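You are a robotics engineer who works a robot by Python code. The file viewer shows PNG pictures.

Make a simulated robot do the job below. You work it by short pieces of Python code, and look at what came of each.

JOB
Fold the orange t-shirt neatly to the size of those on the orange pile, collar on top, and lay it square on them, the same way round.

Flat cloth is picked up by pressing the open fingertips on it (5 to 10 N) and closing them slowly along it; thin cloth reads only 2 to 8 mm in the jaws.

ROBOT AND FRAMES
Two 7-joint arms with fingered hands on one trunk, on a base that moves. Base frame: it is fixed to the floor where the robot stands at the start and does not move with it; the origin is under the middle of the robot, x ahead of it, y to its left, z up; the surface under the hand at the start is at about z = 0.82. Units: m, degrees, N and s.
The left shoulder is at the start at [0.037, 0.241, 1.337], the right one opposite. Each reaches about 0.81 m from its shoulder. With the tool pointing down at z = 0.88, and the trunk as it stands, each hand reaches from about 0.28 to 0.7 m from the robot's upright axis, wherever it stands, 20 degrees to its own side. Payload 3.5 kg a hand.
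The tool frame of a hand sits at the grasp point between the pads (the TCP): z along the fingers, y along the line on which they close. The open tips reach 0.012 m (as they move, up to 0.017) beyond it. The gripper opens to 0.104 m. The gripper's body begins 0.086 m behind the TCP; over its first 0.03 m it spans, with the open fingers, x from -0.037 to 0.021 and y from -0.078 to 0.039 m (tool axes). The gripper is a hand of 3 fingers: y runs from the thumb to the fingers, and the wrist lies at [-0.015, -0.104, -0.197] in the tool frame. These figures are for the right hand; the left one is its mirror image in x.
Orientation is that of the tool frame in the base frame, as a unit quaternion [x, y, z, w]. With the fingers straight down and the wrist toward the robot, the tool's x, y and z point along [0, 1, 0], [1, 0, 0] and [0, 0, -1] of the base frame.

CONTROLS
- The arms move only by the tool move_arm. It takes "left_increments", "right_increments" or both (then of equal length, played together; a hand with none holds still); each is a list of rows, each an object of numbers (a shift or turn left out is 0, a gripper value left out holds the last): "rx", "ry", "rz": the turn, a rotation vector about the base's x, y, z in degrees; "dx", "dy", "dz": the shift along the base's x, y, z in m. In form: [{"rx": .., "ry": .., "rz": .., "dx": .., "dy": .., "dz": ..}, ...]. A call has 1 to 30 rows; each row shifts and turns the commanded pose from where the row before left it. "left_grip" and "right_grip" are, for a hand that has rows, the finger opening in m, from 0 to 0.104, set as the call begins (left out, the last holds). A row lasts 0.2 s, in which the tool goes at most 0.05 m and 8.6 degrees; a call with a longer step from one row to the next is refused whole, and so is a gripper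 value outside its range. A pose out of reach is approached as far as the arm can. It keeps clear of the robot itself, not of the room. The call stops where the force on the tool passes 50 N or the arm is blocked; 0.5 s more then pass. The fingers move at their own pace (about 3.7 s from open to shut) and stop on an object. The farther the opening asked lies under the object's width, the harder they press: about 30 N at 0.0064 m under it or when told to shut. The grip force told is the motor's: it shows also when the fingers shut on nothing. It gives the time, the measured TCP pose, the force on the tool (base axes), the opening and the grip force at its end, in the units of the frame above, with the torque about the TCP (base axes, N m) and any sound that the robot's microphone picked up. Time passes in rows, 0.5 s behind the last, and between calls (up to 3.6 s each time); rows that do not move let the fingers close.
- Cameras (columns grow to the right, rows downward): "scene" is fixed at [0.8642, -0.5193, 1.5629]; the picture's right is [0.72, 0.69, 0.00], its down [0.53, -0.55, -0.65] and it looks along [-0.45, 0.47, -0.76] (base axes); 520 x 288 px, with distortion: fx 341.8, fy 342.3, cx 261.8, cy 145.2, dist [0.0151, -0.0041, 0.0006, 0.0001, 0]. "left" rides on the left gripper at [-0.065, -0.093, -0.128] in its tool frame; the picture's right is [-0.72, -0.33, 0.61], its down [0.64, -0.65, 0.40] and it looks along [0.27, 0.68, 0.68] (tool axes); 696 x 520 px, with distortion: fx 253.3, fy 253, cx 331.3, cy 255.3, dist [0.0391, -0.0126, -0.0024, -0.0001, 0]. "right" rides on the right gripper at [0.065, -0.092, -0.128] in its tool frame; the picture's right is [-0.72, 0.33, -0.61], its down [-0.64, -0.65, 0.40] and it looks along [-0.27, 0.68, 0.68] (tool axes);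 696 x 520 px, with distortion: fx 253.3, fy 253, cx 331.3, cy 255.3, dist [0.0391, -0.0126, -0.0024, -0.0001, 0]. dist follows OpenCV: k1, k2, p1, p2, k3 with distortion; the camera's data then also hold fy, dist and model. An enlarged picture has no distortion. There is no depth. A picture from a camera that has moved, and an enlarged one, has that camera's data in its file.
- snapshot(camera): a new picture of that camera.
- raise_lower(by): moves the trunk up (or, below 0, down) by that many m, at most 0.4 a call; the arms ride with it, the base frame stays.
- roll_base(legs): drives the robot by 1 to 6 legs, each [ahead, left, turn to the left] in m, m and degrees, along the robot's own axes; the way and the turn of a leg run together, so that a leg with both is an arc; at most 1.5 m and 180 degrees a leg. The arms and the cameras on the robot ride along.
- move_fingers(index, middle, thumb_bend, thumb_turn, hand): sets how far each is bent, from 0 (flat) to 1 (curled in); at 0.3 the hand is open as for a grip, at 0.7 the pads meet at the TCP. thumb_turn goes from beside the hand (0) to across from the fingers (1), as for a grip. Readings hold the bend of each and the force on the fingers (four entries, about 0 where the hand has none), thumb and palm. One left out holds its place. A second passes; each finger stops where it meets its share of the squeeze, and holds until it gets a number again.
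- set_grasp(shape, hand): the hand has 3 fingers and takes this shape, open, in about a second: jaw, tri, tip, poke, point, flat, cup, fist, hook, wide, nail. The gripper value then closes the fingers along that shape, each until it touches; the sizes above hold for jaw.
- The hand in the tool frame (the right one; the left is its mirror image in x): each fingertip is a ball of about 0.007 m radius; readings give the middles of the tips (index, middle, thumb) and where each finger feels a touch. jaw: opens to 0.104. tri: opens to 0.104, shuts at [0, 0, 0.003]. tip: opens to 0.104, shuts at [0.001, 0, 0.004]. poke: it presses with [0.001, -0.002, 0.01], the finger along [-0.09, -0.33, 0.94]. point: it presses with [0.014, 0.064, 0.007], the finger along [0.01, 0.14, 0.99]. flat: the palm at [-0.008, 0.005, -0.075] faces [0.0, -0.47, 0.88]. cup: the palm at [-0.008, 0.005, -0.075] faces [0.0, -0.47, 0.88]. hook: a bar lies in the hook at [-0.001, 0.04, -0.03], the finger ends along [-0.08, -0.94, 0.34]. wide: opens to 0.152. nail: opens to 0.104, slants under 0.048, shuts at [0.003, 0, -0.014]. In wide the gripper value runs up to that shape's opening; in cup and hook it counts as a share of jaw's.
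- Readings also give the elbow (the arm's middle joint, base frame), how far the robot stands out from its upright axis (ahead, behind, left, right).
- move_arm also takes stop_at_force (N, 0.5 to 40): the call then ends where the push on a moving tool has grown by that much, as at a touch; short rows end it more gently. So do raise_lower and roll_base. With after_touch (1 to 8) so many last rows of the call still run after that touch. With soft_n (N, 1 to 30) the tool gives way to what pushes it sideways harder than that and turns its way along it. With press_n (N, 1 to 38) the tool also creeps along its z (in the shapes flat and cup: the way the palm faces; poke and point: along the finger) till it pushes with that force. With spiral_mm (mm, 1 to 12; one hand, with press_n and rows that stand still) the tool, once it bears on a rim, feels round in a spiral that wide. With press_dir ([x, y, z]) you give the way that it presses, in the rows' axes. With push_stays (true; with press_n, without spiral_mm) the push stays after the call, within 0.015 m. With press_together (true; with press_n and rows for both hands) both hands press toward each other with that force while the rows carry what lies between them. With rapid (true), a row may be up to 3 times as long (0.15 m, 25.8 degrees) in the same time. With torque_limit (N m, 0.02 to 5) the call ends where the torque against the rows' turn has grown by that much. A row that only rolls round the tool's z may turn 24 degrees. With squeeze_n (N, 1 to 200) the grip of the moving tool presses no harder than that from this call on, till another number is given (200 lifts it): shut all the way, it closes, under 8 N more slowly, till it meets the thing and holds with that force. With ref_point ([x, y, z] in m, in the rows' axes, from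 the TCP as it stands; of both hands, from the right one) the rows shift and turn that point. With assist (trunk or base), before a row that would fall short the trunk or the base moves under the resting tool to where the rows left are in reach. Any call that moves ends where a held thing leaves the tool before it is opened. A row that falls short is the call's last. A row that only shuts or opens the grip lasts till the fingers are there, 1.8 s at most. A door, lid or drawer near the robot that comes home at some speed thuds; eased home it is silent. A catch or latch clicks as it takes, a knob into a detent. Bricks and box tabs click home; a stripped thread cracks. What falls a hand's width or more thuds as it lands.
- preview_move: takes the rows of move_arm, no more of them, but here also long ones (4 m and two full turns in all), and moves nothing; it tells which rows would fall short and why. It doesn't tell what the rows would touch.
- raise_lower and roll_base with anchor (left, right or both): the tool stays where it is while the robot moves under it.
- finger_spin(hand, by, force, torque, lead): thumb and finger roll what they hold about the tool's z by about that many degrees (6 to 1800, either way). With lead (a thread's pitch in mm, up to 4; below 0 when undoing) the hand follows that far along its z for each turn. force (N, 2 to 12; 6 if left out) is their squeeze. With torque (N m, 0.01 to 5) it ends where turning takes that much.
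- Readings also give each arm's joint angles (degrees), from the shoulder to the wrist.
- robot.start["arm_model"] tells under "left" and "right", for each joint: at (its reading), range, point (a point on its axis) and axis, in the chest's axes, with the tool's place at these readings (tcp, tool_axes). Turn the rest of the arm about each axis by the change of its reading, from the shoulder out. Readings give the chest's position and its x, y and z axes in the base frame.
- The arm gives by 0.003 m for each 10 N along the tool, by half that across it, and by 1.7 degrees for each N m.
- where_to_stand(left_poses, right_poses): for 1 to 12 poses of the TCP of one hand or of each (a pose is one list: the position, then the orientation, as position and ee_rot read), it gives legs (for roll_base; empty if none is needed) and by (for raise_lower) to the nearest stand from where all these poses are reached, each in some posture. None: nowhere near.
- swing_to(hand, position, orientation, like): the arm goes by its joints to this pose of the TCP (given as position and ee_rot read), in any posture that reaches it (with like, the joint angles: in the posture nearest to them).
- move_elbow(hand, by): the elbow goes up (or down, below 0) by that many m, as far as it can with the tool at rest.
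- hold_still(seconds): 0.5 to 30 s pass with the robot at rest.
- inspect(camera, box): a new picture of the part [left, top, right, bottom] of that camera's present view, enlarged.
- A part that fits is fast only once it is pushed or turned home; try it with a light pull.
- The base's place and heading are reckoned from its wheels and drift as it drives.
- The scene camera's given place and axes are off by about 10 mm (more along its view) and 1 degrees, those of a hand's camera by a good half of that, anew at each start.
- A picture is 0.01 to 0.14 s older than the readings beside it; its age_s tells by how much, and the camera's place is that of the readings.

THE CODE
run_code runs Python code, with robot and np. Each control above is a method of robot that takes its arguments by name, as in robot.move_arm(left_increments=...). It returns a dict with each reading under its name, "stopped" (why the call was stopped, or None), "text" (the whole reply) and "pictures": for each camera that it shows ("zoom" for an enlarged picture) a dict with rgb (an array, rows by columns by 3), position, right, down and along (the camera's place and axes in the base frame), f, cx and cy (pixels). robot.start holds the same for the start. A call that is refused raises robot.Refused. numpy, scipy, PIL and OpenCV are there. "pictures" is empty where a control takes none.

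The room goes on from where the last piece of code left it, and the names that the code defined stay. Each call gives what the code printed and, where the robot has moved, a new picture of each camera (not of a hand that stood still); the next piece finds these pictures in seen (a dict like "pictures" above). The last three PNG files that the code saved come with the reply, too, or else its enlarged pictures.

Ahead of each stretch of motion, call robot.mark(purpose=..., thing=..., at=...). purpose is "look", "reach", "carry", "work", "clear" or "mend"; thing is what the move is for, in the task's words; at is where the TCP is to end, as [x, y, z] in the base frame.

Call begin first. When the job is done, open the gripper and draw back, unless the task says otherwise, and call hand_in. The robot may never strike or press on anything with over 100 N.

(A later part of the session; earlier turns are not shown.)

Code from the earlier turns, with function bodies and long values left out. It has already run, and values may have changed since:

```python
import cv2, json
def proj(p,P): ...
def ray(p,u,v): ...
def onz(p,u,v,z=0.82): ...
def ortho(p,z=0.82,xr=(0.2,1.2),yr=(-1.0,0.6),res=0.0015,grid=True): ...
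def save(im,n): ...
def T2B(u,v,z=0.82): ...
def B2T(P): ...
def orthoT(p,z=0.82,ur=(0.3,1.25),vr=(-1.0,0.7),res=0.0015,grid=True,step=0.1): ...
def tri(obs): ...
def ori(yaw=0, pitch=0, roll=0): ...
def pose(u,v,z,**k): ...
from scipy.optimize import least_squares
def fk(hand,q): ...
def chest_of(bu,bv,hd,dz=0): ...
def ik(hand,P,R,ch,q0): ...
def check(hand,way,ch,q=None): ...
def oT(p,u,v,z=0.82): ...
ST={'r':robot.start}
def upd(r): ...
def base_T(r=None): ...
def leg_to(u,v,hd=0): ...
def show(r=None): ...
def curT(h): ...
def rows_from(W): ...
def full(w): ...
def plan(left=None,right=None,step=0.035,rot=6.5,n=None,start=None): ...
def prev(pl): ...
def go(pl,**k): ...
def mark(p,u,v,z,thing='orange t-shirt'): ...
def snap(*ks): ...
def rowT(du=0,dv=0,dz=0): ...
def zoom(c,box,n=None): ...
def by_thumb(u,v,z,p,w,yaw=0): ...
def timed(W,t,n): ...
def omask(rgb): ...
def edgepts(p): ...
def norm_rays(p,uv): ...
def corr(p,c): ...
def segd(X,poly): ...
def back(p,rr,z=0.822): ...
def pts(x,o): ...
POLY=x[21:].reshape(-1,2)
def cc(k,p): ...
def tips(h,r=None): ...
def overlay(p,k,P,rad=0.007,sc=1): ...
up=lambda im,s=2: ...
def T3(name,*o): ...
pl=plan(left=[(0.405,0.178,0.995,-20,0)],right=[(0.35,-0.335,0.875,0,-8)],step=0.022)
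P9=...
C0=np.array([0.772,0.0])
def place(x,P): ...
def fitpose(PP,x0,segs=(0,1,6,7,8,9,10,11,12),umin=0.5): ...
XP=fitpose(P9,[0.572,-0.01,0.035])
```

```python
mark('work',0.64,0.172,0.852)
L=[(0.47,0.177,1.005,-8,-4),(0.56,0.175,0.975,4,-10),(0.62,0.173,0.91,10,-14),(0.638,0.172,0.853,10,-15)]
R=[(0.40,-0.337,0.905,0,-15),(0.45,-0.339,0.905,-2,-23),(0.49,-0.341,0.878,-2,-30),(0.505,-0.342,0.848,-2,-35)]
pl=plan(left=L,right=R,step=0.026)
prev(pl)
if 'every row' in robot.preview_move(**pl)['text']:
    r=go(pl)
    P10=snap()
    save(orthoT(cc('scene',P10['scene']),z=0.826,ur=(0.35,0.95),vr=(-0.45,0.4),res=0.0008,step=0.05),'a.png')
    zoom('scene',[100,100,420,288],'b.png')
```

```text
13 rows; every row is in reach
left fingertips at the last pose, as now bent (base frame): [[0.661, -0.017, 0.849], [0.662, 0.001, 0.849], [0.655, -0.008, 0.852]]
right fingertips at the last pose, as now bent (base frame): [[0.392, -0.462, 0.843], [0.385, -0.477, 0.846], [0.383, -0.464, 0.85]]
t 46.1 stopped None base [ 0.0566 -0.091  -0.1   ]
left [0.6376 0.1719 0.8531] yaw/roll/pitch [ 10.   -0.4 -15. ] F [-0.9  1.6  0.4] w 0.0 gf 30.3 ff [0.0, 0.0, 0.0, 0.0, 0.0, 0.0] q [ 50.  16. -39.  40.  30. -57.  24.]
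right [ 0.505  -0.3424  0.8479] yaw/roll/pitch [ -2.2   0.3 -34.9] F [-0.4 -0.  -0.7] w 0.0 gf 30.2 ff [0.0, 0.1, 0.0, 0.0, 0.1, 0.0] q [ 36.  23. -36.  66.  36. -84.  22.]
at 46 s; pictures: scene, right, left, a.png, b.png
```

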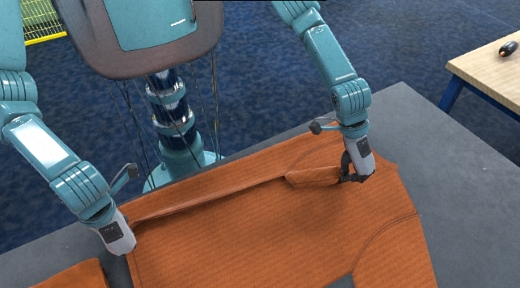

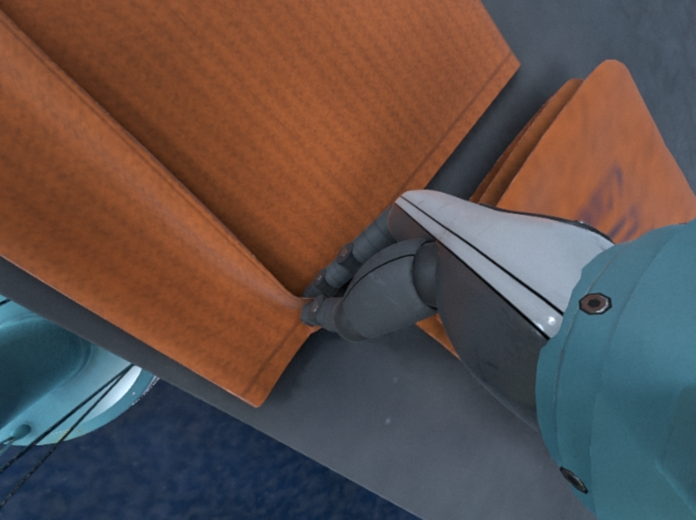

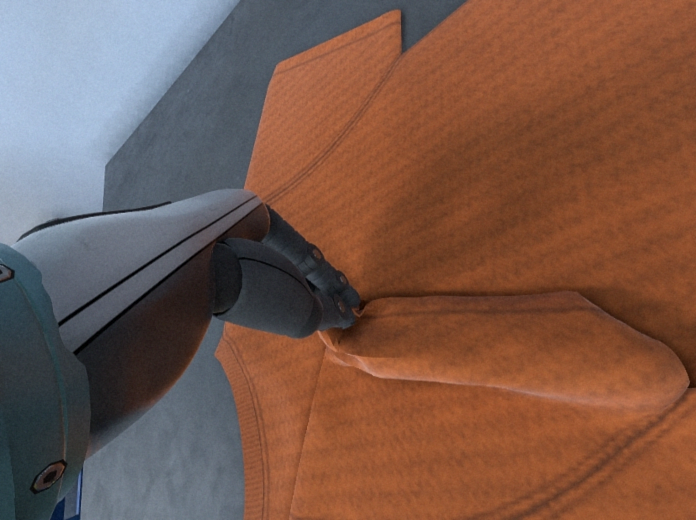

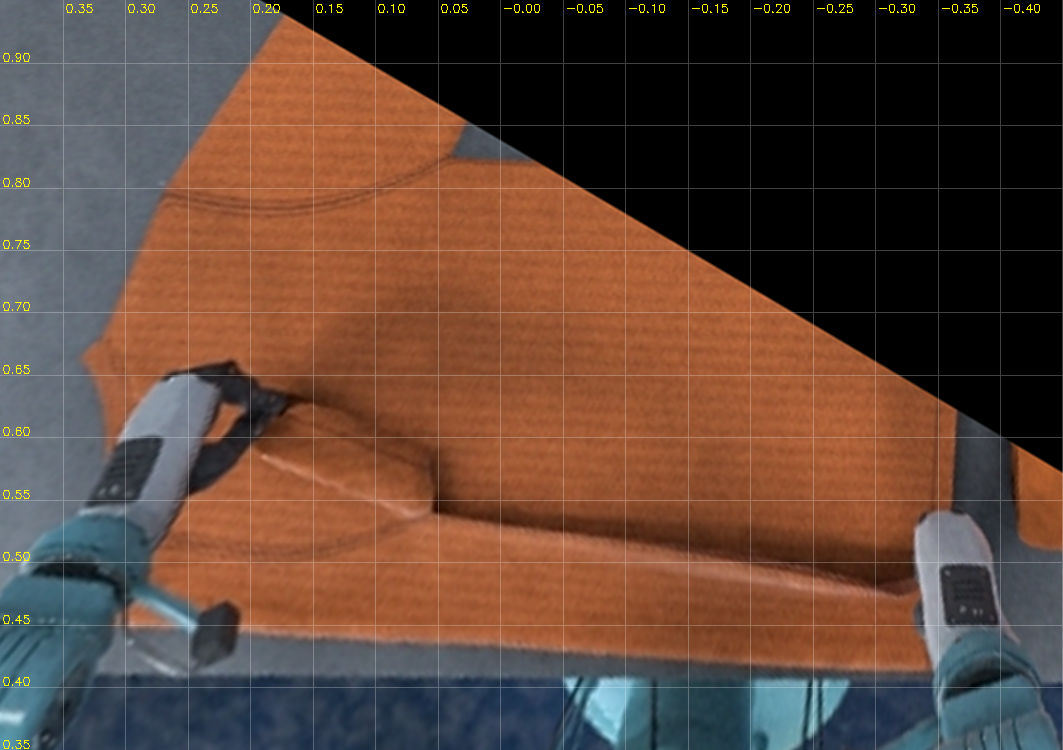

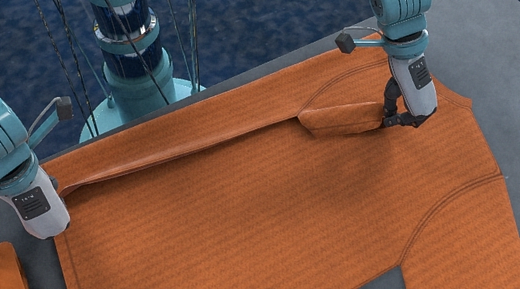

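```python
pl=plan(left=[(0.641,0.172,0.848,10,-15)],right=[(0.522,-0.343,0.848,-2,-42)],step=0.01,rot=4)
r=go(pl)
mark('clear',0.68,0.172,0.90)
W={'left':np.array([curT('left'),full((0.642,0.172,0.849,10,-15)),full((0.655,0.174,0.865,8,-8)),full((0.68,0.175,0.90,4,5))]),
   'right':np.array([curT('right'),full((0.523,-0.343,0.851,-2,-42)),full((0.545,-0.343,0.866,-2,-35)),full((0.585,-0.343,0.905,0,-15))])}
pl=timed(W,[0,4,7,11],11); prev(pl)
r=go(pl,left_grip=0.024,right_grip=0.02)
P11=snap()
save(orthoT(cc('scene',P11['scene']),z=0.826,ur=(0.35,0.95),vr=(-0.45,0.4),res=0.0008,step=0.05),'a.png')
zoom('scene',[100,100,420,288],'b.png');
```

```text
t 47.5 stopped None base [ 0.0566 -0.091  -0.1   ]
left [0.6413 0.1718 0.8484] yaw/roll/pitch [  9.9   0.4 -15.1] F [-0.9  1.4  0.7] w 0.0 gf 30.1 ff [0.0, 0.1, 0.1, 0.0, 0.1, 0.1] q [ 51.  14. -40.  35.  29. -55.  23.]
right [ 0.5219 -0.3428  0.8474] yaw/roll/pitch [ -2.1  -0.4 -42.2] F [-1.1 -0.3 -0.8] w 0.0 gf 30.5 ff [0.0, 0.0, 0.1, 0.1, 0.0, 0.0] q [ 46.  16. -37.  44.  37. -84.  14.]
11 rows; every row is in reach
left fingertips at the last pose, as now bent (base frame): [[0.702, -0.026, 0.896], [0.706, -0.008, 0.896], [0.697, -0.016, 0.896]]
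right fingertips at the last pose, as now bent (base frame): [[0.471, -0.485, 0.901], [0.462, -0.5, 0.903], [0.459, -0.487, 0.904]]
t 50.1 stopped None base [ 0.0566 -0.091  -0.1   ]
left [0.6797 0.1763 0.8999] yaw/roll/pitch [ 4.2 -0.   5.3] F [ 0.2 -0.7  0.2] w 0.0258 gf 0.0 ff [0.0, 0.1, 0.0, 0.0, 0.0, 0.0] q [ 43.  24. -41.  60.  20. -46.  32.]
right [ 0.5848 -0.343   0.9046] yaw/roll/pitch [ -0.1   0.  -14.8] F [-0.4 -0.4 -0.4] w 0.02 gf 0.1 ff [0.1, 0.0, 0.0, 0.0, 0.0, 0.0] q [ 37.  26. -34.  76.  29. -74.  23.]
at 50 s; pictures: scene, right, left, a.png, b.png
```

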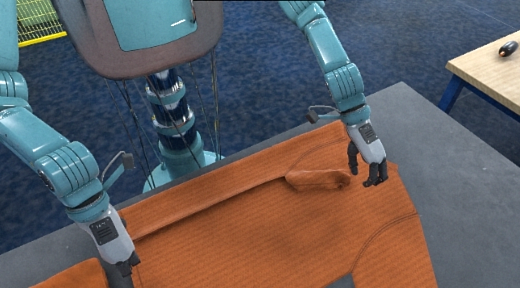

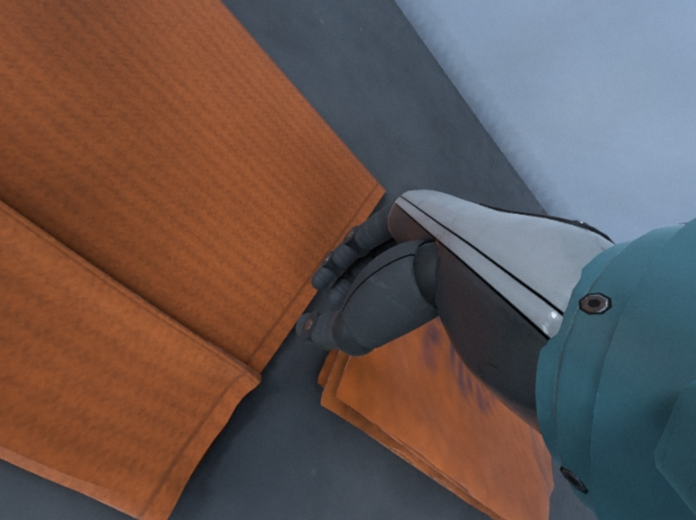

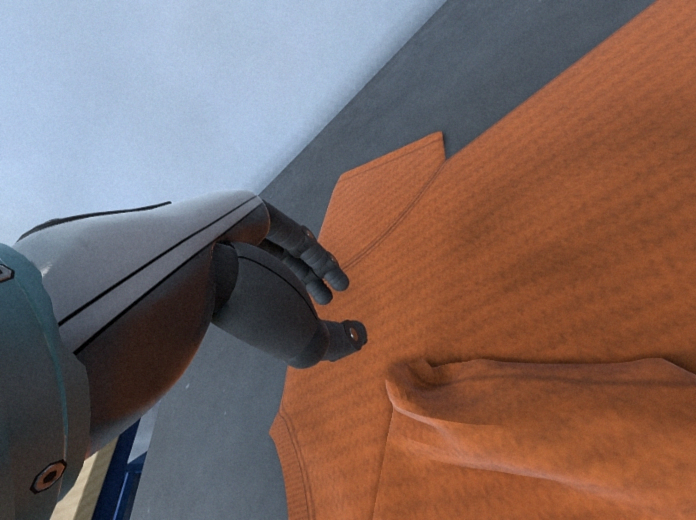

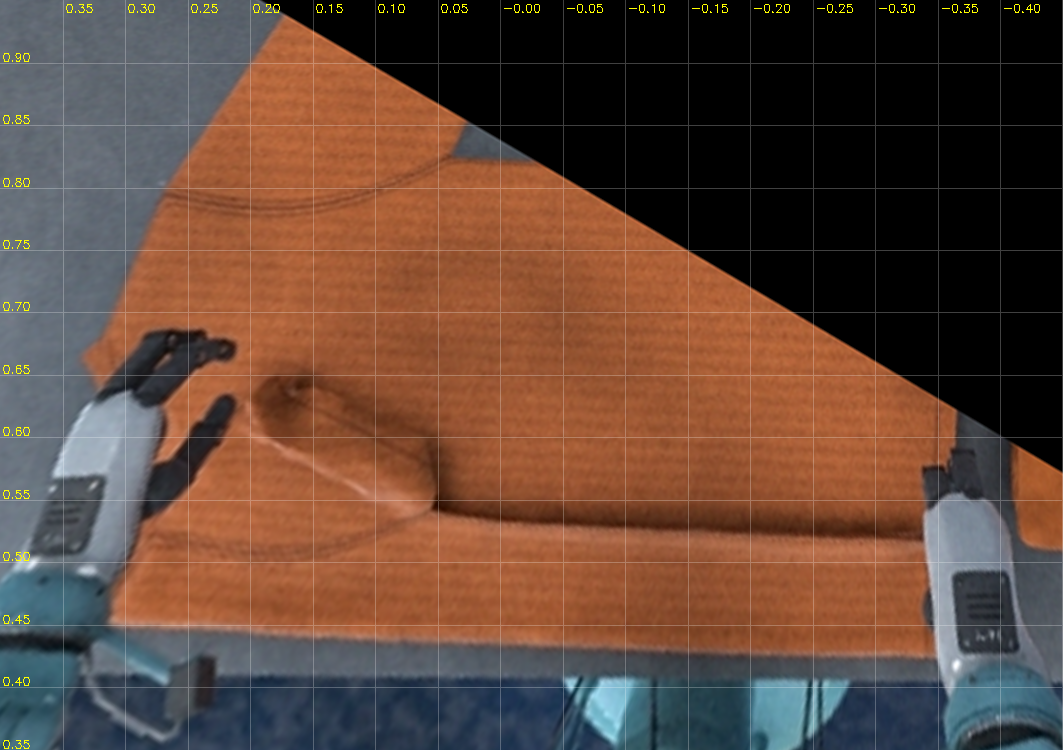

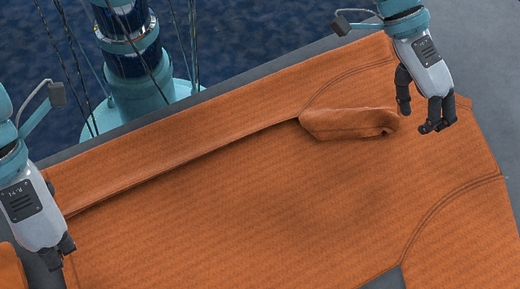

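```python
zs4=zoom('scene',[275,150,365,204]); save(up(zs4['rgb']),'a.png'); zb5=zoom('left',[360,300,696,520],'b.png'); zoom('right',[100,300,330,520],'c.png');
```

```text
at 50 s; pictures: a.png, b.png, c.png
```

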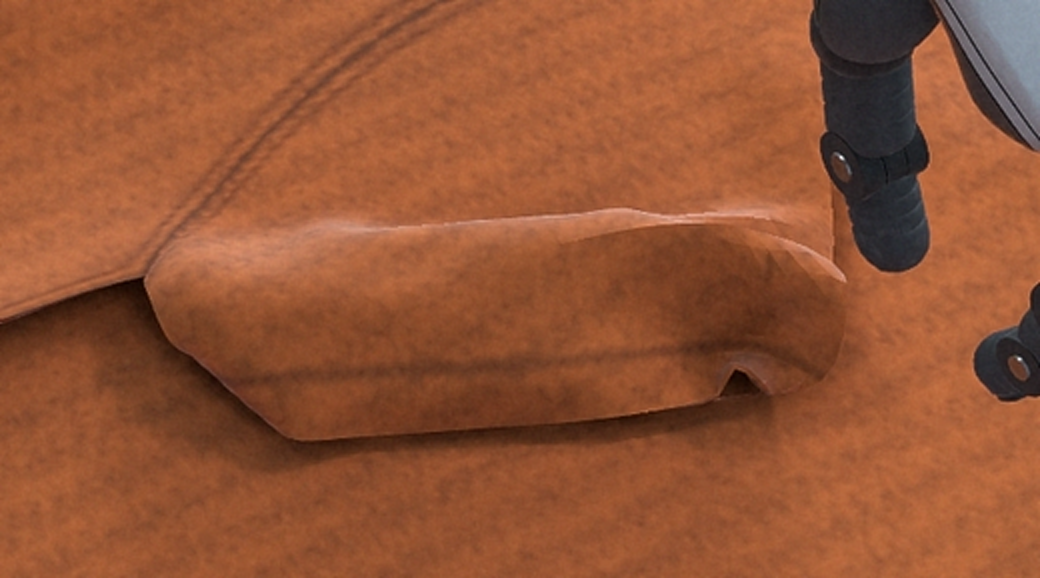

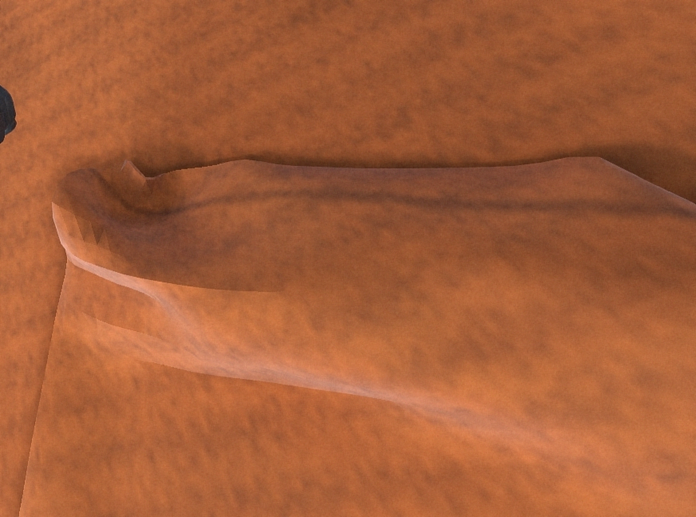

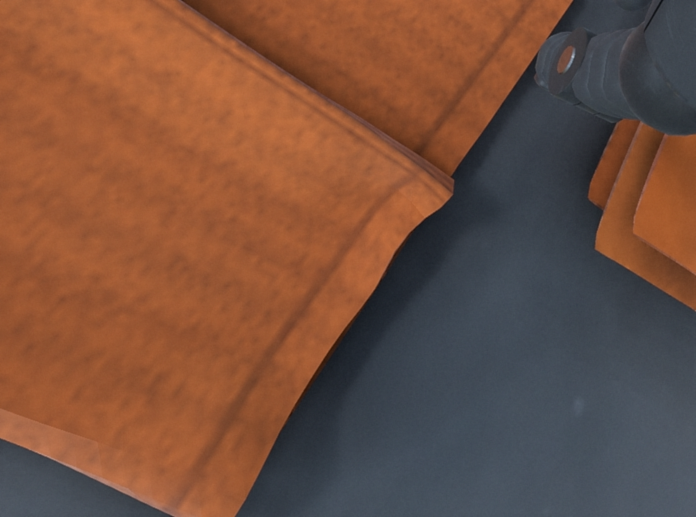

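```python
T3('crease end',('left',zb5,278,292),('scene',zs4,560/2,242/2))
T3('top edge apex',('left',zb5,53,203),('scene',zs4,845/2,280/2))
T3('notch',('left',zb5,147,178),('scene',zs4,738/2,370/2))
T3('lower corner',('left',zb5,600,158),('scene',zs4,297/2,440/2))
T3('ridge',('left',zb5,205,355),('scene',zs4,625/2,210/2))
T3('tip',('left',zb5,126,160),('scene',zs4,772/2,394/2))
T3('edge',('left',zb5,245,160),('scene',zs4,650/2,410/2));
```

```text
crease end [0.5995 0.1366 0.8493] [[np.float64(-1.5), np.float64(-0.4)], [np.float64(-0.6), np.float64(0.1)]]
top edge apex [0.6428 0.1868 0.8497] [[np.float64(-1.8), np.float64(0.2)], [np.float64(-1.1), np.float64(0.7)]]
notch [0.6422 0.1584 0.8328] [[np.float64(-3.2), np.float64(-0.1)], [np.float64(-2.0), np.float64(0.7)]]
lower corner [0.6031 0.0604 0.8285] [[np.float64(-3.0), np.float64(-0.7)], [np.float64(-0.8), np.float64(-0.2)]]
ridge [0.5939 0.1636 0.8375] [[np.float64(2.2), np.float64(0.4)], [np.float64(1.2), np.float64(-0.2)]]
tip [0.651  0.1623 0.8312] [[np.float64(-1.8), np.float64(0.0)], [np.float64(-1.2), np.float64(0.5)]]
edge [0.6373 0.1316 0.8295] [[np.float64(-18.0), np.float64(-2.3)], [np.float64(-10.7), np.float64(1.4)]]
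at 50 s; pictures: none, as the robot has not moved
```

```python
w=0.026
L=[by_thumb(0.630,0.150,0.858,14,w),by_thumb(0.631,0.149,0.8335,15,w),by_thumb(0.636,0.151,0.8325,15,w),by_thumb(0.668,0.163,0.8325,15,w),by_thumb(0.671,0.164,0.845,15,w),by_thumb(0.672,0.166,0.895,12,w)]
W={'left':np.array([curT('left')]+[full(a) for a in L])}
pl=timed(W,[0,2.5,5,6,9,10.5,13],13); prev(pl)
mark('mend',*L[3][:3])
r=go(pl)
zs4=zoom('scene',[275,150,365,204]); save(up(zs4['rgb']),'a.png')
P12=snap()
save(orthoT(cc('scene',P12['scene']),z=0.826,ur=(0.35,0.95),vr=(-0.45,0.4),res=0.0008,step=0.05),'b.png')
```

```text
13 rows; every row is in reach
left fingertips at the last pose, as now bent (base frame): [[0.727, -0.043, 0.902], [0.732, -0.027, 0.902], [0.692, -0.026, 0.895]]
t 53.0 stopped None base [ 0.0566 -0.091  -0.1   ]
left [0.6912 0.1648 0.902 ] yaw/roll/pitch [-0.1 -0.2 11.7] F [ 1.  -1.6 -0.4] w 0.0258 gf 0.0 ff [0.0, 0.0, 0.0, 0.0, 0.1, 0.0] q [ 42.  24. -42.  60.  18. -38.  32.]
right [ 0.5852 -0.3432  0.9055] yaw/roll/pitch [ -0.1   0.  -14.8] F [-0.4  0.2 -0.5] w 0.02 gf 0.1 ff [0.0, 0.1, 0.0, 0.1, 0.0, 0.0] q [ 38.  26. -34.  75.  29. -74.  23.]
at 53 s; pictures: scene, left, a.png, b.png
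```

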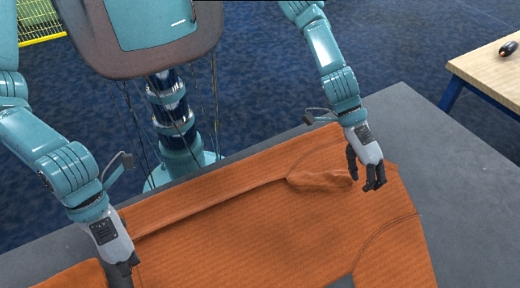

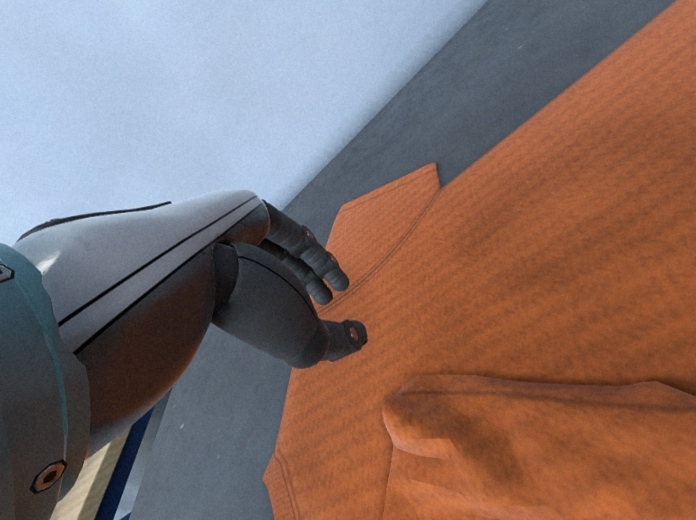

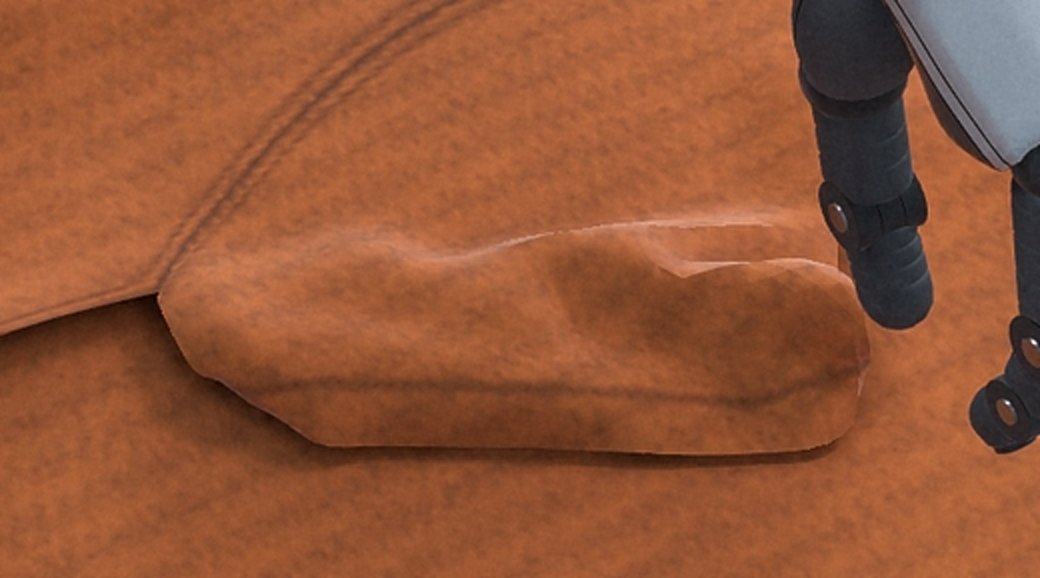

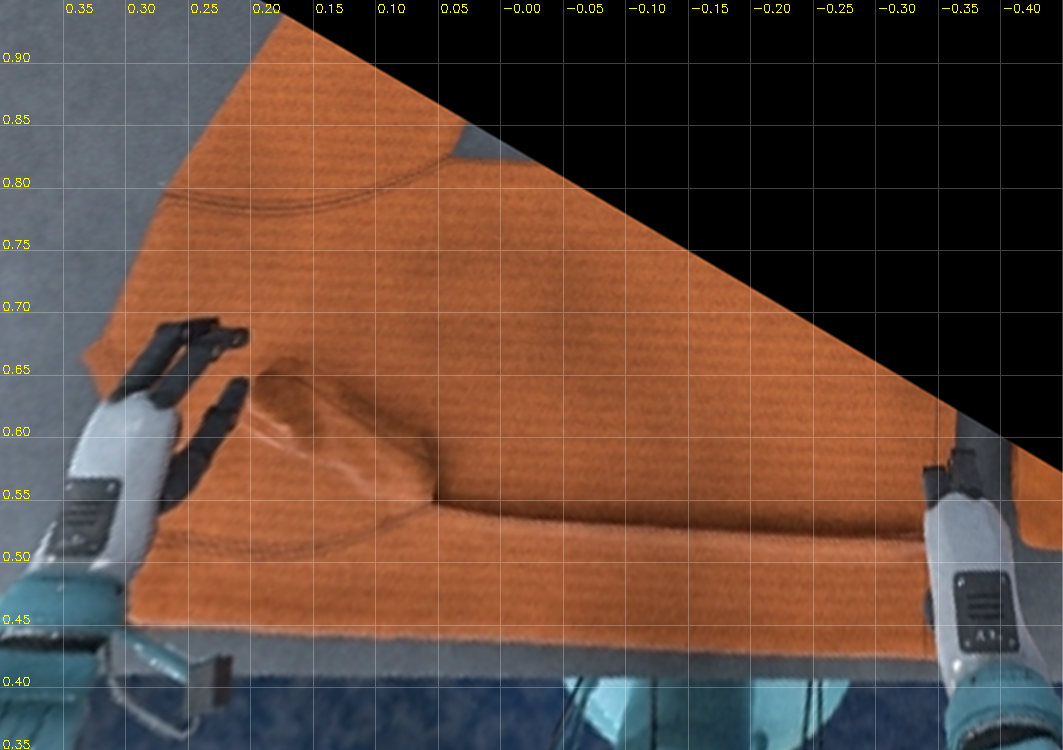

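```python
ch=chest_of(0.22,-0.10,-8,-0.15)
check('left',[(0.936,0.147,0.833,dict(yaw=3)),(0.88,0.147,0.94,dict(pitch=10)),(0.72,0.15,1.0,dict(pitch=20,yaw=-8)),(0.58,0.15,0.94,dict(pitch=28,yaw=-15)),(0.526,0.16,0.855,dict(pitch=35,yaw=-20))],ch,np.array(ST['r']['left_joint angles']))
check('right',[(0.785,-0.355,0.833,{}),(0.70,-0.355,0.89,dict(pitch=20)),(0.635,-0.35,0.85,dict(pitch=38))],ch,np.array(ST['r']['right_joint angles']))
r=robot.where_to_stand(left_poses=[pose(0.936,0.147,0.833,yaw=3),pose(0.526,0.16,0.855,pitch=35,yaw=-20)],right_poses=[pose(0.785,-0.355,0.833),pose(0.635,-0.35,0.85,pitch=38)]); print(r['text'])
```

```text
left (0.936, 0.147, 0.833, {'yaw': 3}) [ 60.  24. -39.  43.  32. -54.  20.] err 0.000 0.0 elbow [0.56 0.2  1.05]
left (0.88, 0.147, 0.94, {'pitch': 10}) [ 51.  43. -38.  88.  32. -68.  36.] err 0.000 0.0 elbow [0.51 0.3  1.05]
left (0.72, 0.15, 1.0, {'pitch': 20, 'yaw': -8}) [ 34.  78. -36. 136.  32. -61.  63.] err 0.000 0.0 elbow [0.39 0.41 1.13]
left (0.58, 0.15, 0.94, {'pitch': 28, 'yaw': -15}) [  2. 105. -57. 144. -57. -47. 135.] err 0.028 7.5 elbow [0.35 0.42 1.24]
left (0.526, 0.16, 0.855, {'pitch': 35, 'yaw': -20}) [ -8.  91. -71. 138. -77. -64. 128.] err 0.000 0.0 elbow [0.34 0.43 1.16]
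right (0.785, -0.355, 0.833, {}) [ 45.  22. -41.  80.  26. -69.  26.] err 0.000 0.0 elbow [ 0.42 -0.47  0.99]
right (0.7, -0.355, 0.89, {'pitch': 20}) [ 23.  36. -33. 119.   9. -66.  39.] err 0.000 0.0 elbow [ 0.31 -0.52  0.96]
right (0.635, -0.35, 0.85, {'pitch': 38}) [ -9.  31. -23. 125. -26. -36.  50.] err 0.000 0.0 elbow [ 0.18 -0.48  0.92]
legs: [[0.225, 0.0, 0.0], [0.0, 0.0, -15.0]]
by: -0.1
at 53 s; pictures: scene
```

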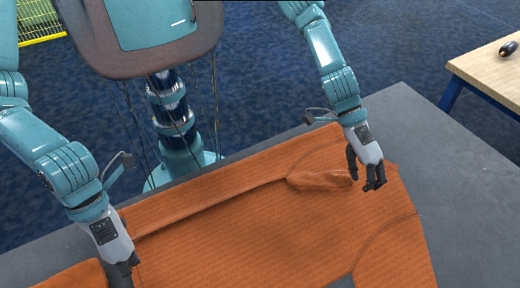

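```python
mark('reach',0.936,0.147,0.835)
r=upd(robot.raise_lower(by=-0.13,anchor='both')); show(); print(r['chest position'],r['chest axes'],r['stands out'])
lg=leg_to(0.218,-0.085,-8); print(lg)
if r['stopped'] is None and min(curT('left')[2],curT('right')[2])>0.895:
    r=upd(robot.roll_base(legs=[lg],stop_at_force=None) if False else robot.roll_base(legs=[lg])); show(); print(r['chest position'],r['chest axes'],r['stands out'])
    P13=snap()
    XP=fitpose(P13,XP,segs=(6,7,8,9,10,11),umin=0.7); print(np.round(place(XP,POLY),3))
```

```text
t 55.6 stopped None base [ 0.0566 -0.091  -0.1   ]
left [0.6913 0.1653 0.9031] yaw/roll/pitch [-0.1 -0.3 11.7] F [ 0.4 -1.1  0.1] w 0.0258 gf 0.0 ff [0.0, 0.1, 0.0, 0.0, 0.0, 0.0] q [ 48.  36. -40.  90.  24. -62.  36.]
right [ 0.5854 -0.3433  0.9059] yaw/roll/pitch [ -0.1   0.  -14.8] F [-0.4  0.1 -0.7] w 0.02 gf 0.1 ff [0.0, 0.0, 0.0, 0.0, 0.0, 0.1] q [ 47.  32. -30.  98.  36. -97.  30.]
[0.0693, -0.116, 1.2086] [[0.9539, -0.2727, -0.1252], [0.2749, 0.9615, 0.0], [0.1203, -0.0344, 0.9921]] [0.69, 0.24, 0.48, 0.46]
[0.1607151335362008, 0.017429034782016576, -7.899999999999999]
t 57.3 stopped None base [ 0.2141 -0.0853 -8.    ]
left [0.8848 0.0804 0.9018] yaw/roll/pitch [-8.1 -0.2 11.7] F [ 0.2 -1.3 -0.2] w 0.0258 gf 0.0 ff [0.0, 0.0, 0.1, 0.0, 0.0, 0.1] q [ 48.  35. -40.  90.  24. -62.  36.]
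right [ 0.7089 -0.4079  0.9046] yaw/roll/pitch [ -8.2   0.1 -14.9] F [-0.1 -0.  -0.4] w 0.02 gf 0.2 ff [0.1, 0.1, 0.0, 0.1, 0.0, 0.0] q [ 47.  32. -30.  98.  36. -97.  30.]
[0.2267, -0.1604, 1.2085] [[0.9063, -0.4034, -0.1257], [0.4066, 0.9136, 0.0001], [0.1148, -0.0512, 0.9921]] [0.69, 0.24, 0.48, 0.46]
pose [ 0.5728 -0.0134] -1.74 257 1.13
[[ 0.506  0.337]
 [ 0.491  0.326]
 [ 0.369  0.286]
 [ 0.196  0.186]
 [ 0.279  0.041]
 [ 0.327  0.061]
 [ 0.311 -0.357]
 [ 0.808 -0.375]
 [ 0.823  0.04 ]
 [ 0.879  0.023]
 [ 0.969  0.152]
 [ 0.794  0.271]
 [ 0.683  0.317]
 [ 0.666  0.332]]
at 57 s; pictures: scene, right, left
```

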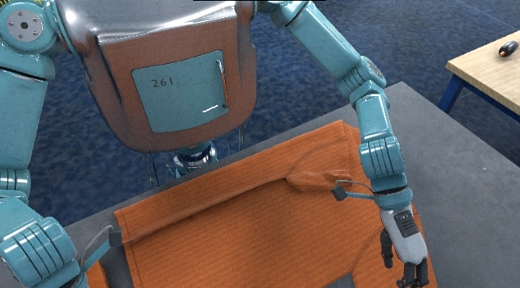

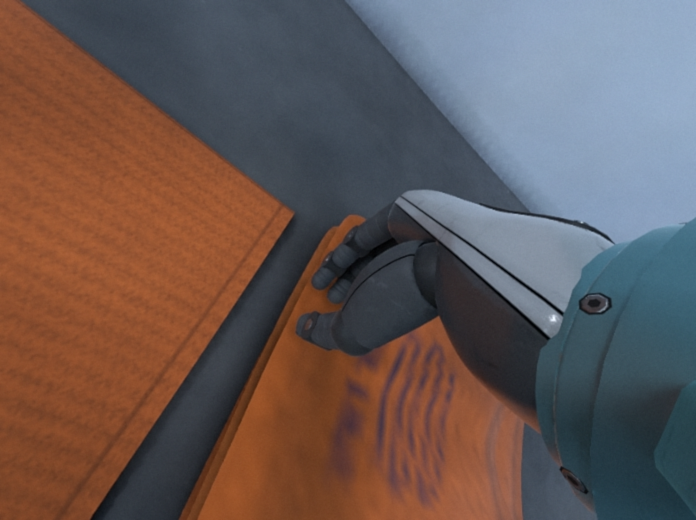

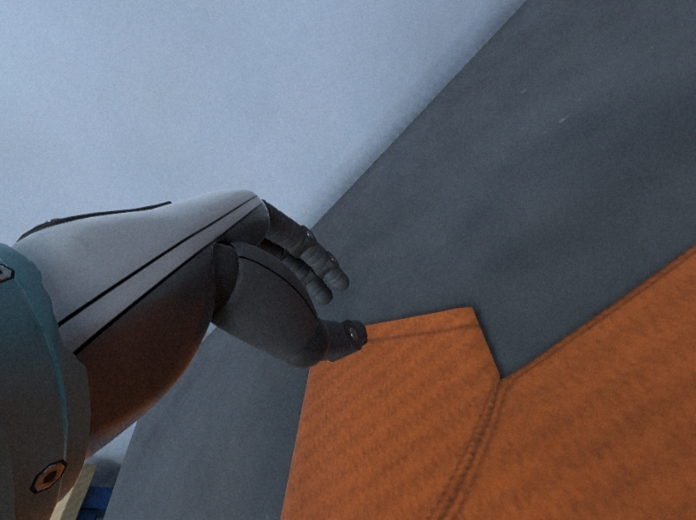

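```python
pl=plan(left=[(0.925,0.135,0.875,2,4),(0.936,0.147,0.85,5,1)],right=[(0.765,-0.36,0.89,-3,-3),(0.783,-0.353,0.85,-2,1)],step=0.025)
prev(pl)
r=go(pl,left_grip=0.029,right_grip=0.029)
P14=snap('left','right')
def ortho_tips(k,p,ur,vr,z=0.822,res=0.0004):
    im=orthoT(cc(k,p),z=z,ur=ur,vr=vr,res=res,step=0.05)
    for h in ('left','right'):
        for X in B2T(tips(h)):
            cv2.circle(im,(int((vr[1]-X[1])/res),int((ur[1]-X[0])/res)),int(0.007/res),(0,255,0),1)
    return im
save(np.hstack([ortho_tips('left',P14['left'],(0.82,1.02),(0.0,0.24)),ortho_tips('right',P14['right'],(0.68,0.88),(-0.44,-0.22))[:500]]) if False else ortho_tips('left',P14['left'],(0.82,1.02),(0.0,0.24)),'a.png')
save(ortho_tips('right',P14['right'],(0.68,0.88),(-0.44,-0.22)),'b.png')
```

```text
6 rows; every row is in reach
left fingertips at the last pose, as now bent (base frame): [[0.958, -0.126, 0.847], [0.961, -0.109, 0.847], [0.92, -0.113, 0.847]]
right fingertips at the last pose, as now bent (base frame): [[0.673, -0.554, 0.847], [0.668, -0.571, 0.847], [0.638, -0.549, 0.847]]
t 59.1 stopped None base [ 0.2146 -0.0852 -8.    ]
left [0.9359 0.1471 0.8504] yaw/roll/pitch [ 4.9 -0.2  1. ] F [ 0.  -0.1  0.4] w 0.0301 gf 0.0 ff [0.0, 0.0, 0.1, 0.0, 0.0, 0.0] q [ 58.  27. -39.  57.  28. -59.  30.]
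right [ 0.783  -0.3529  0.8503] yaw/roll/pitch [-1.9  0.   1.1] F [0.1 0.2 0. ] w 0.0276 gf 0.2 ff [0.0, 0.0, 0.1, 0.0, 0.0, 0.0] q [ 44.  24. -36.  88.  22. -71.  28.]
at 59 s; pictures: scene, right, left, a.png, b.png
```

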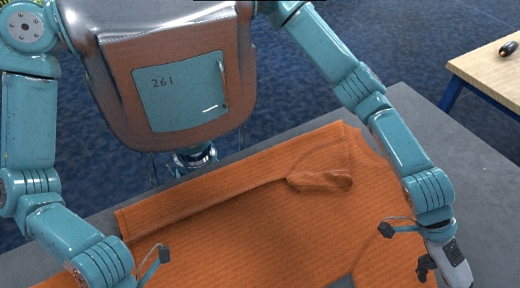

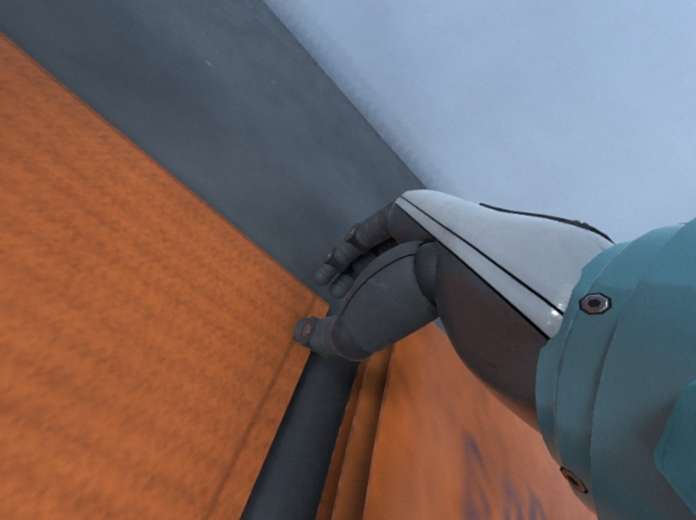

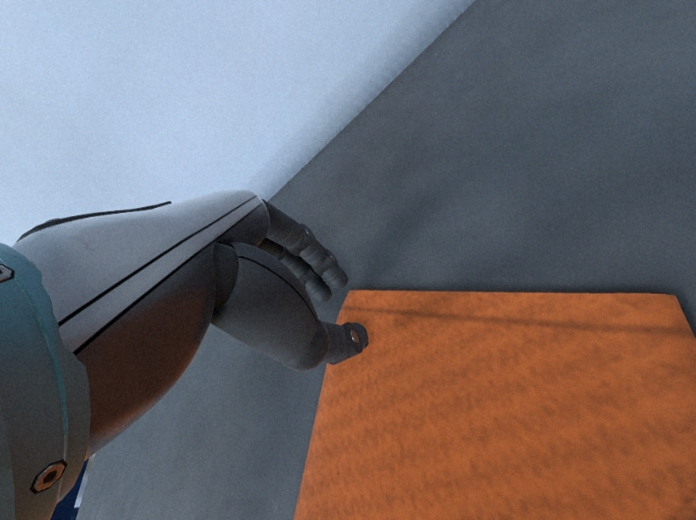

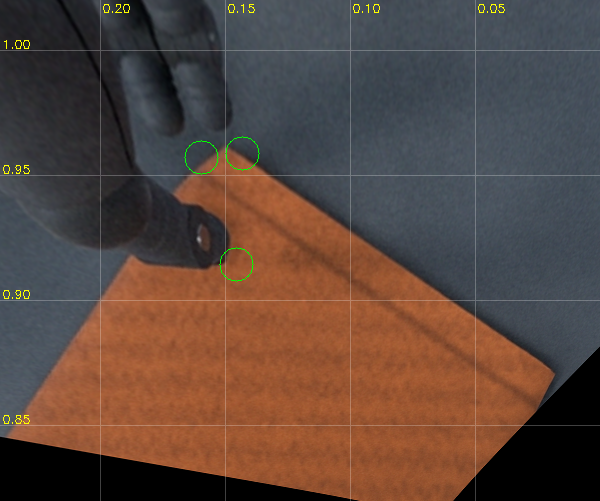

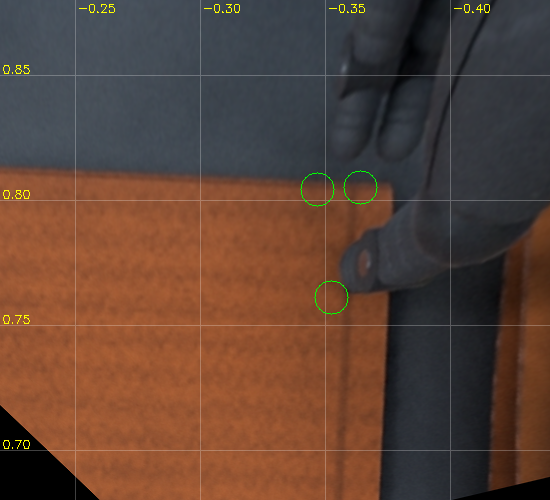

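```python
L=[rowT(-0.005,-0.001,-0.007),rowT(-0.004,-0.001,-0.003)]+[rowT()]*4
R=[rowT(-0.002,-0.001,-0.007),rowT(-0.001,0,-0.003)]+[rowT()]*4
r=go(dict(left_increments=L,right_increments=R),press_n=7)
zoom('left',[270,220,450,380],'a.png'); zoom('right',[240,220,420,380],'b.png');
```

```text
t 60.8 stopped None base [ 0.2146 -0.0852 -8.    ]
left [0.9277 0.1444 0.8331] yaw/roll/pitch [ 5.  -0.3  1.2] F [ 0.1 -0.3  8.7] w 0.0283 gf 0.0 ff [0.1, 0.0, 0.1, 0.0, 0.1, 0.1] q [ 56.  27. -39.  58.  26. -58.  32.]
right [ 0.7805 -0.3545  0.8334] yaw/roll/pitch [-1.9  0.   1.1] F [-0.4 -0.2  6.9] w 0.0306 gf 0.1 ff [0.1, 0.1, 0.1, 0.0, 0.0, 0.0] q [ 42.  24. -36.  87.  22. -69.  28.]
at 61 s; pictures: scene, right, left, a.png, b.png
```

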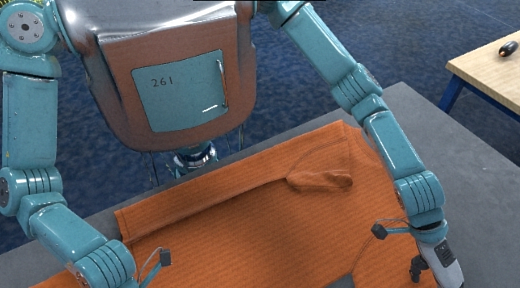

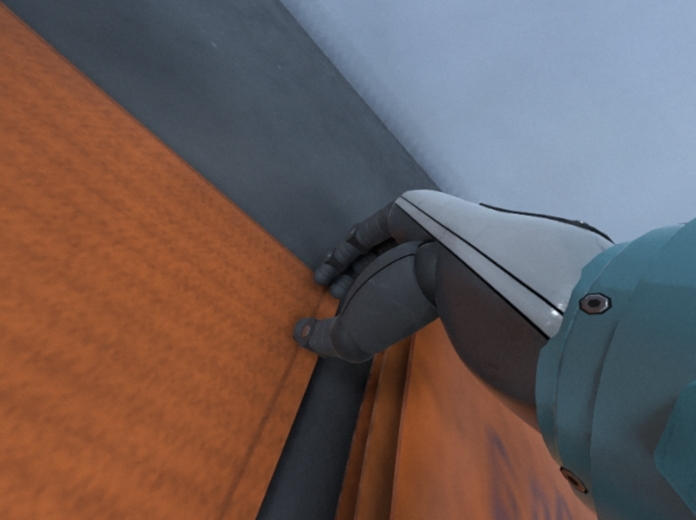

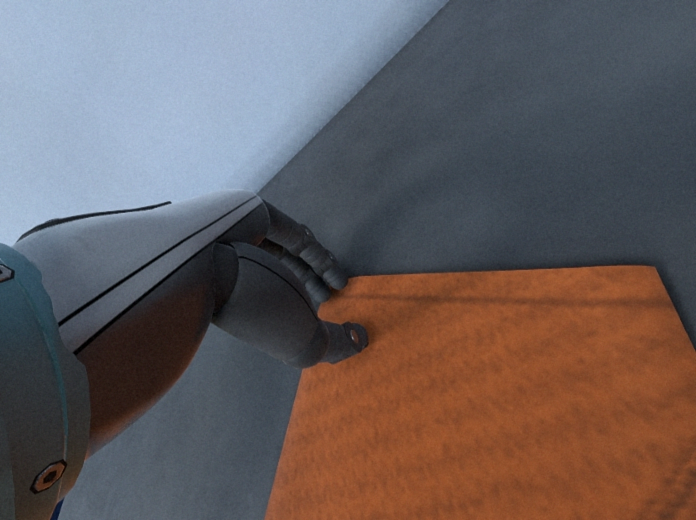

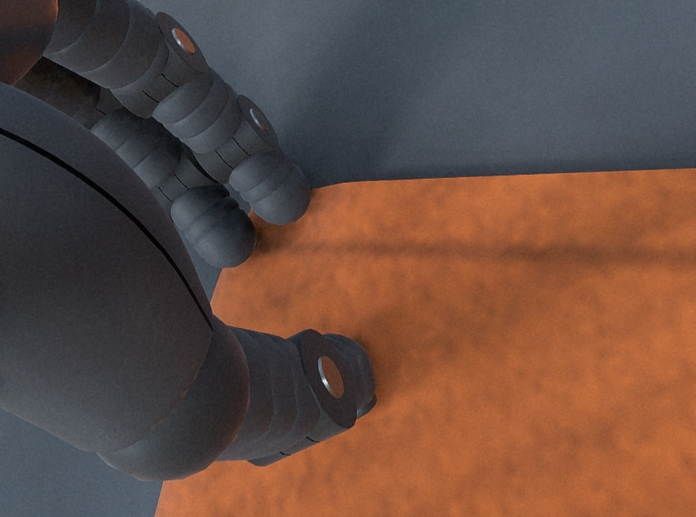

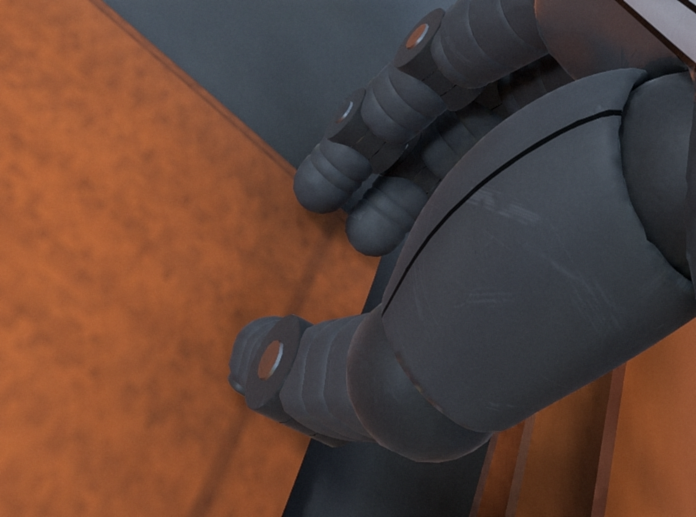

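```python
L=[rowT(-0.0024,-0.0002,0)]*5+[rowT()]*3
R=[rowT(-0.0025,0.0001,0)]*5+[rowT()]*3
r=go(dict(left_increments=L,right_increments=R),press_n=7,left_grip=0.0,right_grip=0.0)
print(r['left_fingertips'],r['right_fingertips'])
zoom('left',[270,220,450,380],'a.png'); zoom('right',[240,220,420,380],'b.png');
```

```text
t 62.9 stopped None base [ 0.2146 -0.0852 -8.    ]
left [0.9154 0.1441 0.8327] yaw/roll/pitch [ 4.9 -0.3  1.2] F [ 1.4 -0.8  5.5] w 0.0 gf 29.6 ff [0.0, 0.0, 0.1, 0.1, 0.0, 0.0] q [ 53.  29. -38.  64.  26. -60.  34.]
right [ 0.7683 -0.3534  0.8339] yaw/roll/pitch [-1.9  0.   1.3] F [-1.2  0.7  6.6] w 0.0 gf 29.7 ff [0.0, 0.1, 0.0, 0.1, 0.0, 0.1] q [ 40.  25. -36.  91.  21. -70.  29.]
[[-0.007, 0.0012, 0.0046], [0.0103, -0.0001, 0.0033], [0.0013, 0.0025, 0.002]] [[0.0071, 0.0042, 0.0035], [-0.0105, 0.001, 0.0035], [-0.0003, -0.0074, 0.0027]]
at 64 s; pictures: scene, right, left, a.png, b.png
```

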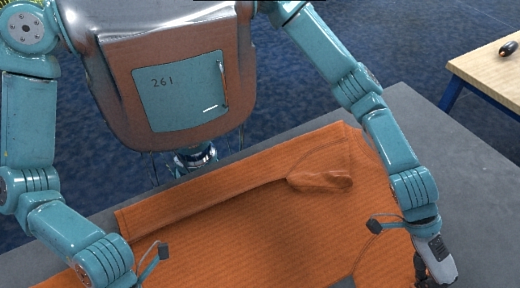

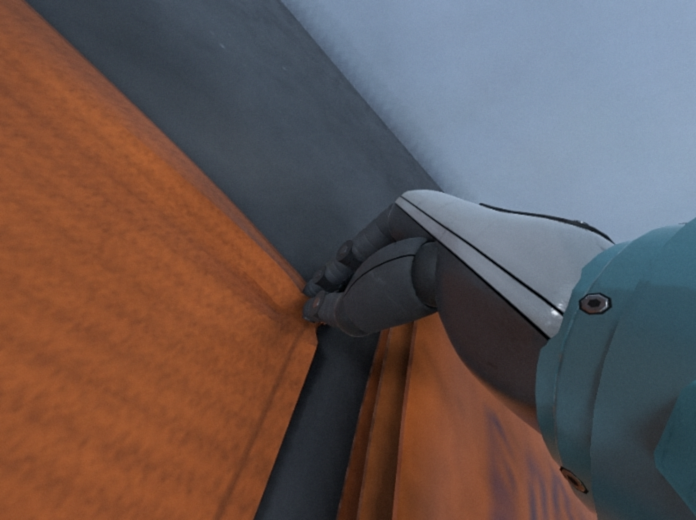

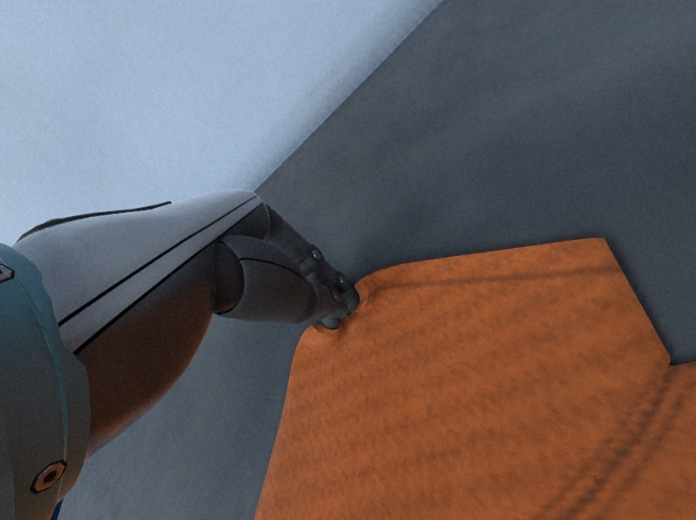

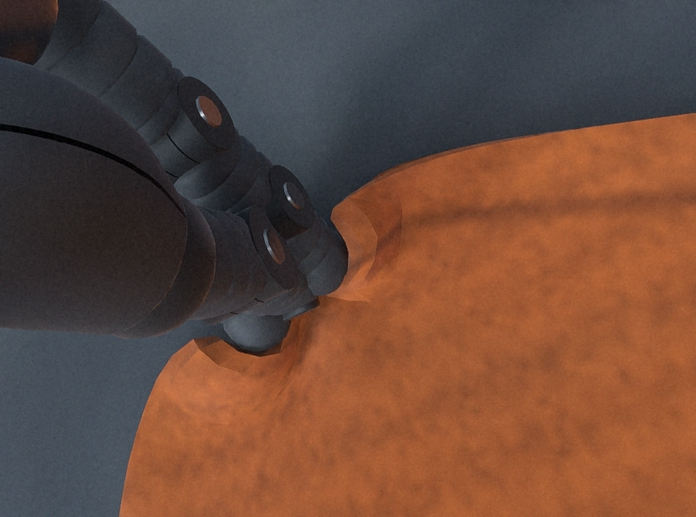

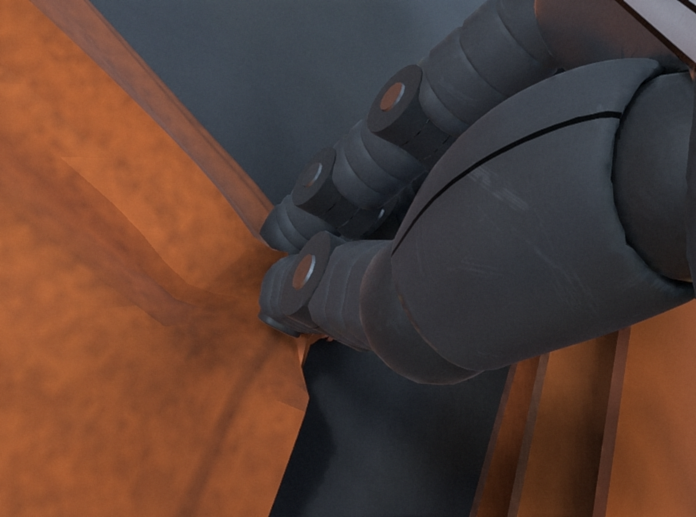

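```python
mark('work',0.53,0.158,0.86)
pl=plan(left=[(0.911,0.144,0.865,4,3),(0.875,0.146,0.94,2,10)],right=[(0.764,-0.353,0.852,-2,3),(0.752,-0.353,0.872,-2,10)],step=0.022)
r=go(pl)
zoom('left',[230,170,530,400],'a.png'); zoom('right',[140,120,440,380],'b.png');
```

```text
t 66.2 stopped None base [ 0.2146 -0.0852 -8.    ]
left [0.8746 0.1455 0.9365] yaw/roll/pitch [2.  0.2 9.9] F [ 0.7 -1.  -0.1] w 0.0 gf 3.1 ff [0.1, 0.0, 0.1, 0.1, 0.1, 0.0] q [ 47.  41. -33.  96.  25. -72.  40.]
right [ 0.7511 -0.353   0.8671] yaw/roll/pitch [-2.   0.1  9.7] F [ 0.3  0.2 -0.1] w 0.0 gf 29.7 ff [0.0, 0.0, 0.0, 0.1, 0.0, 0.0] q [ 34.  30. -34. 104.  16. -69.  33.]
at 66 s; pictures: scene, right, left, a.png, b.png
```

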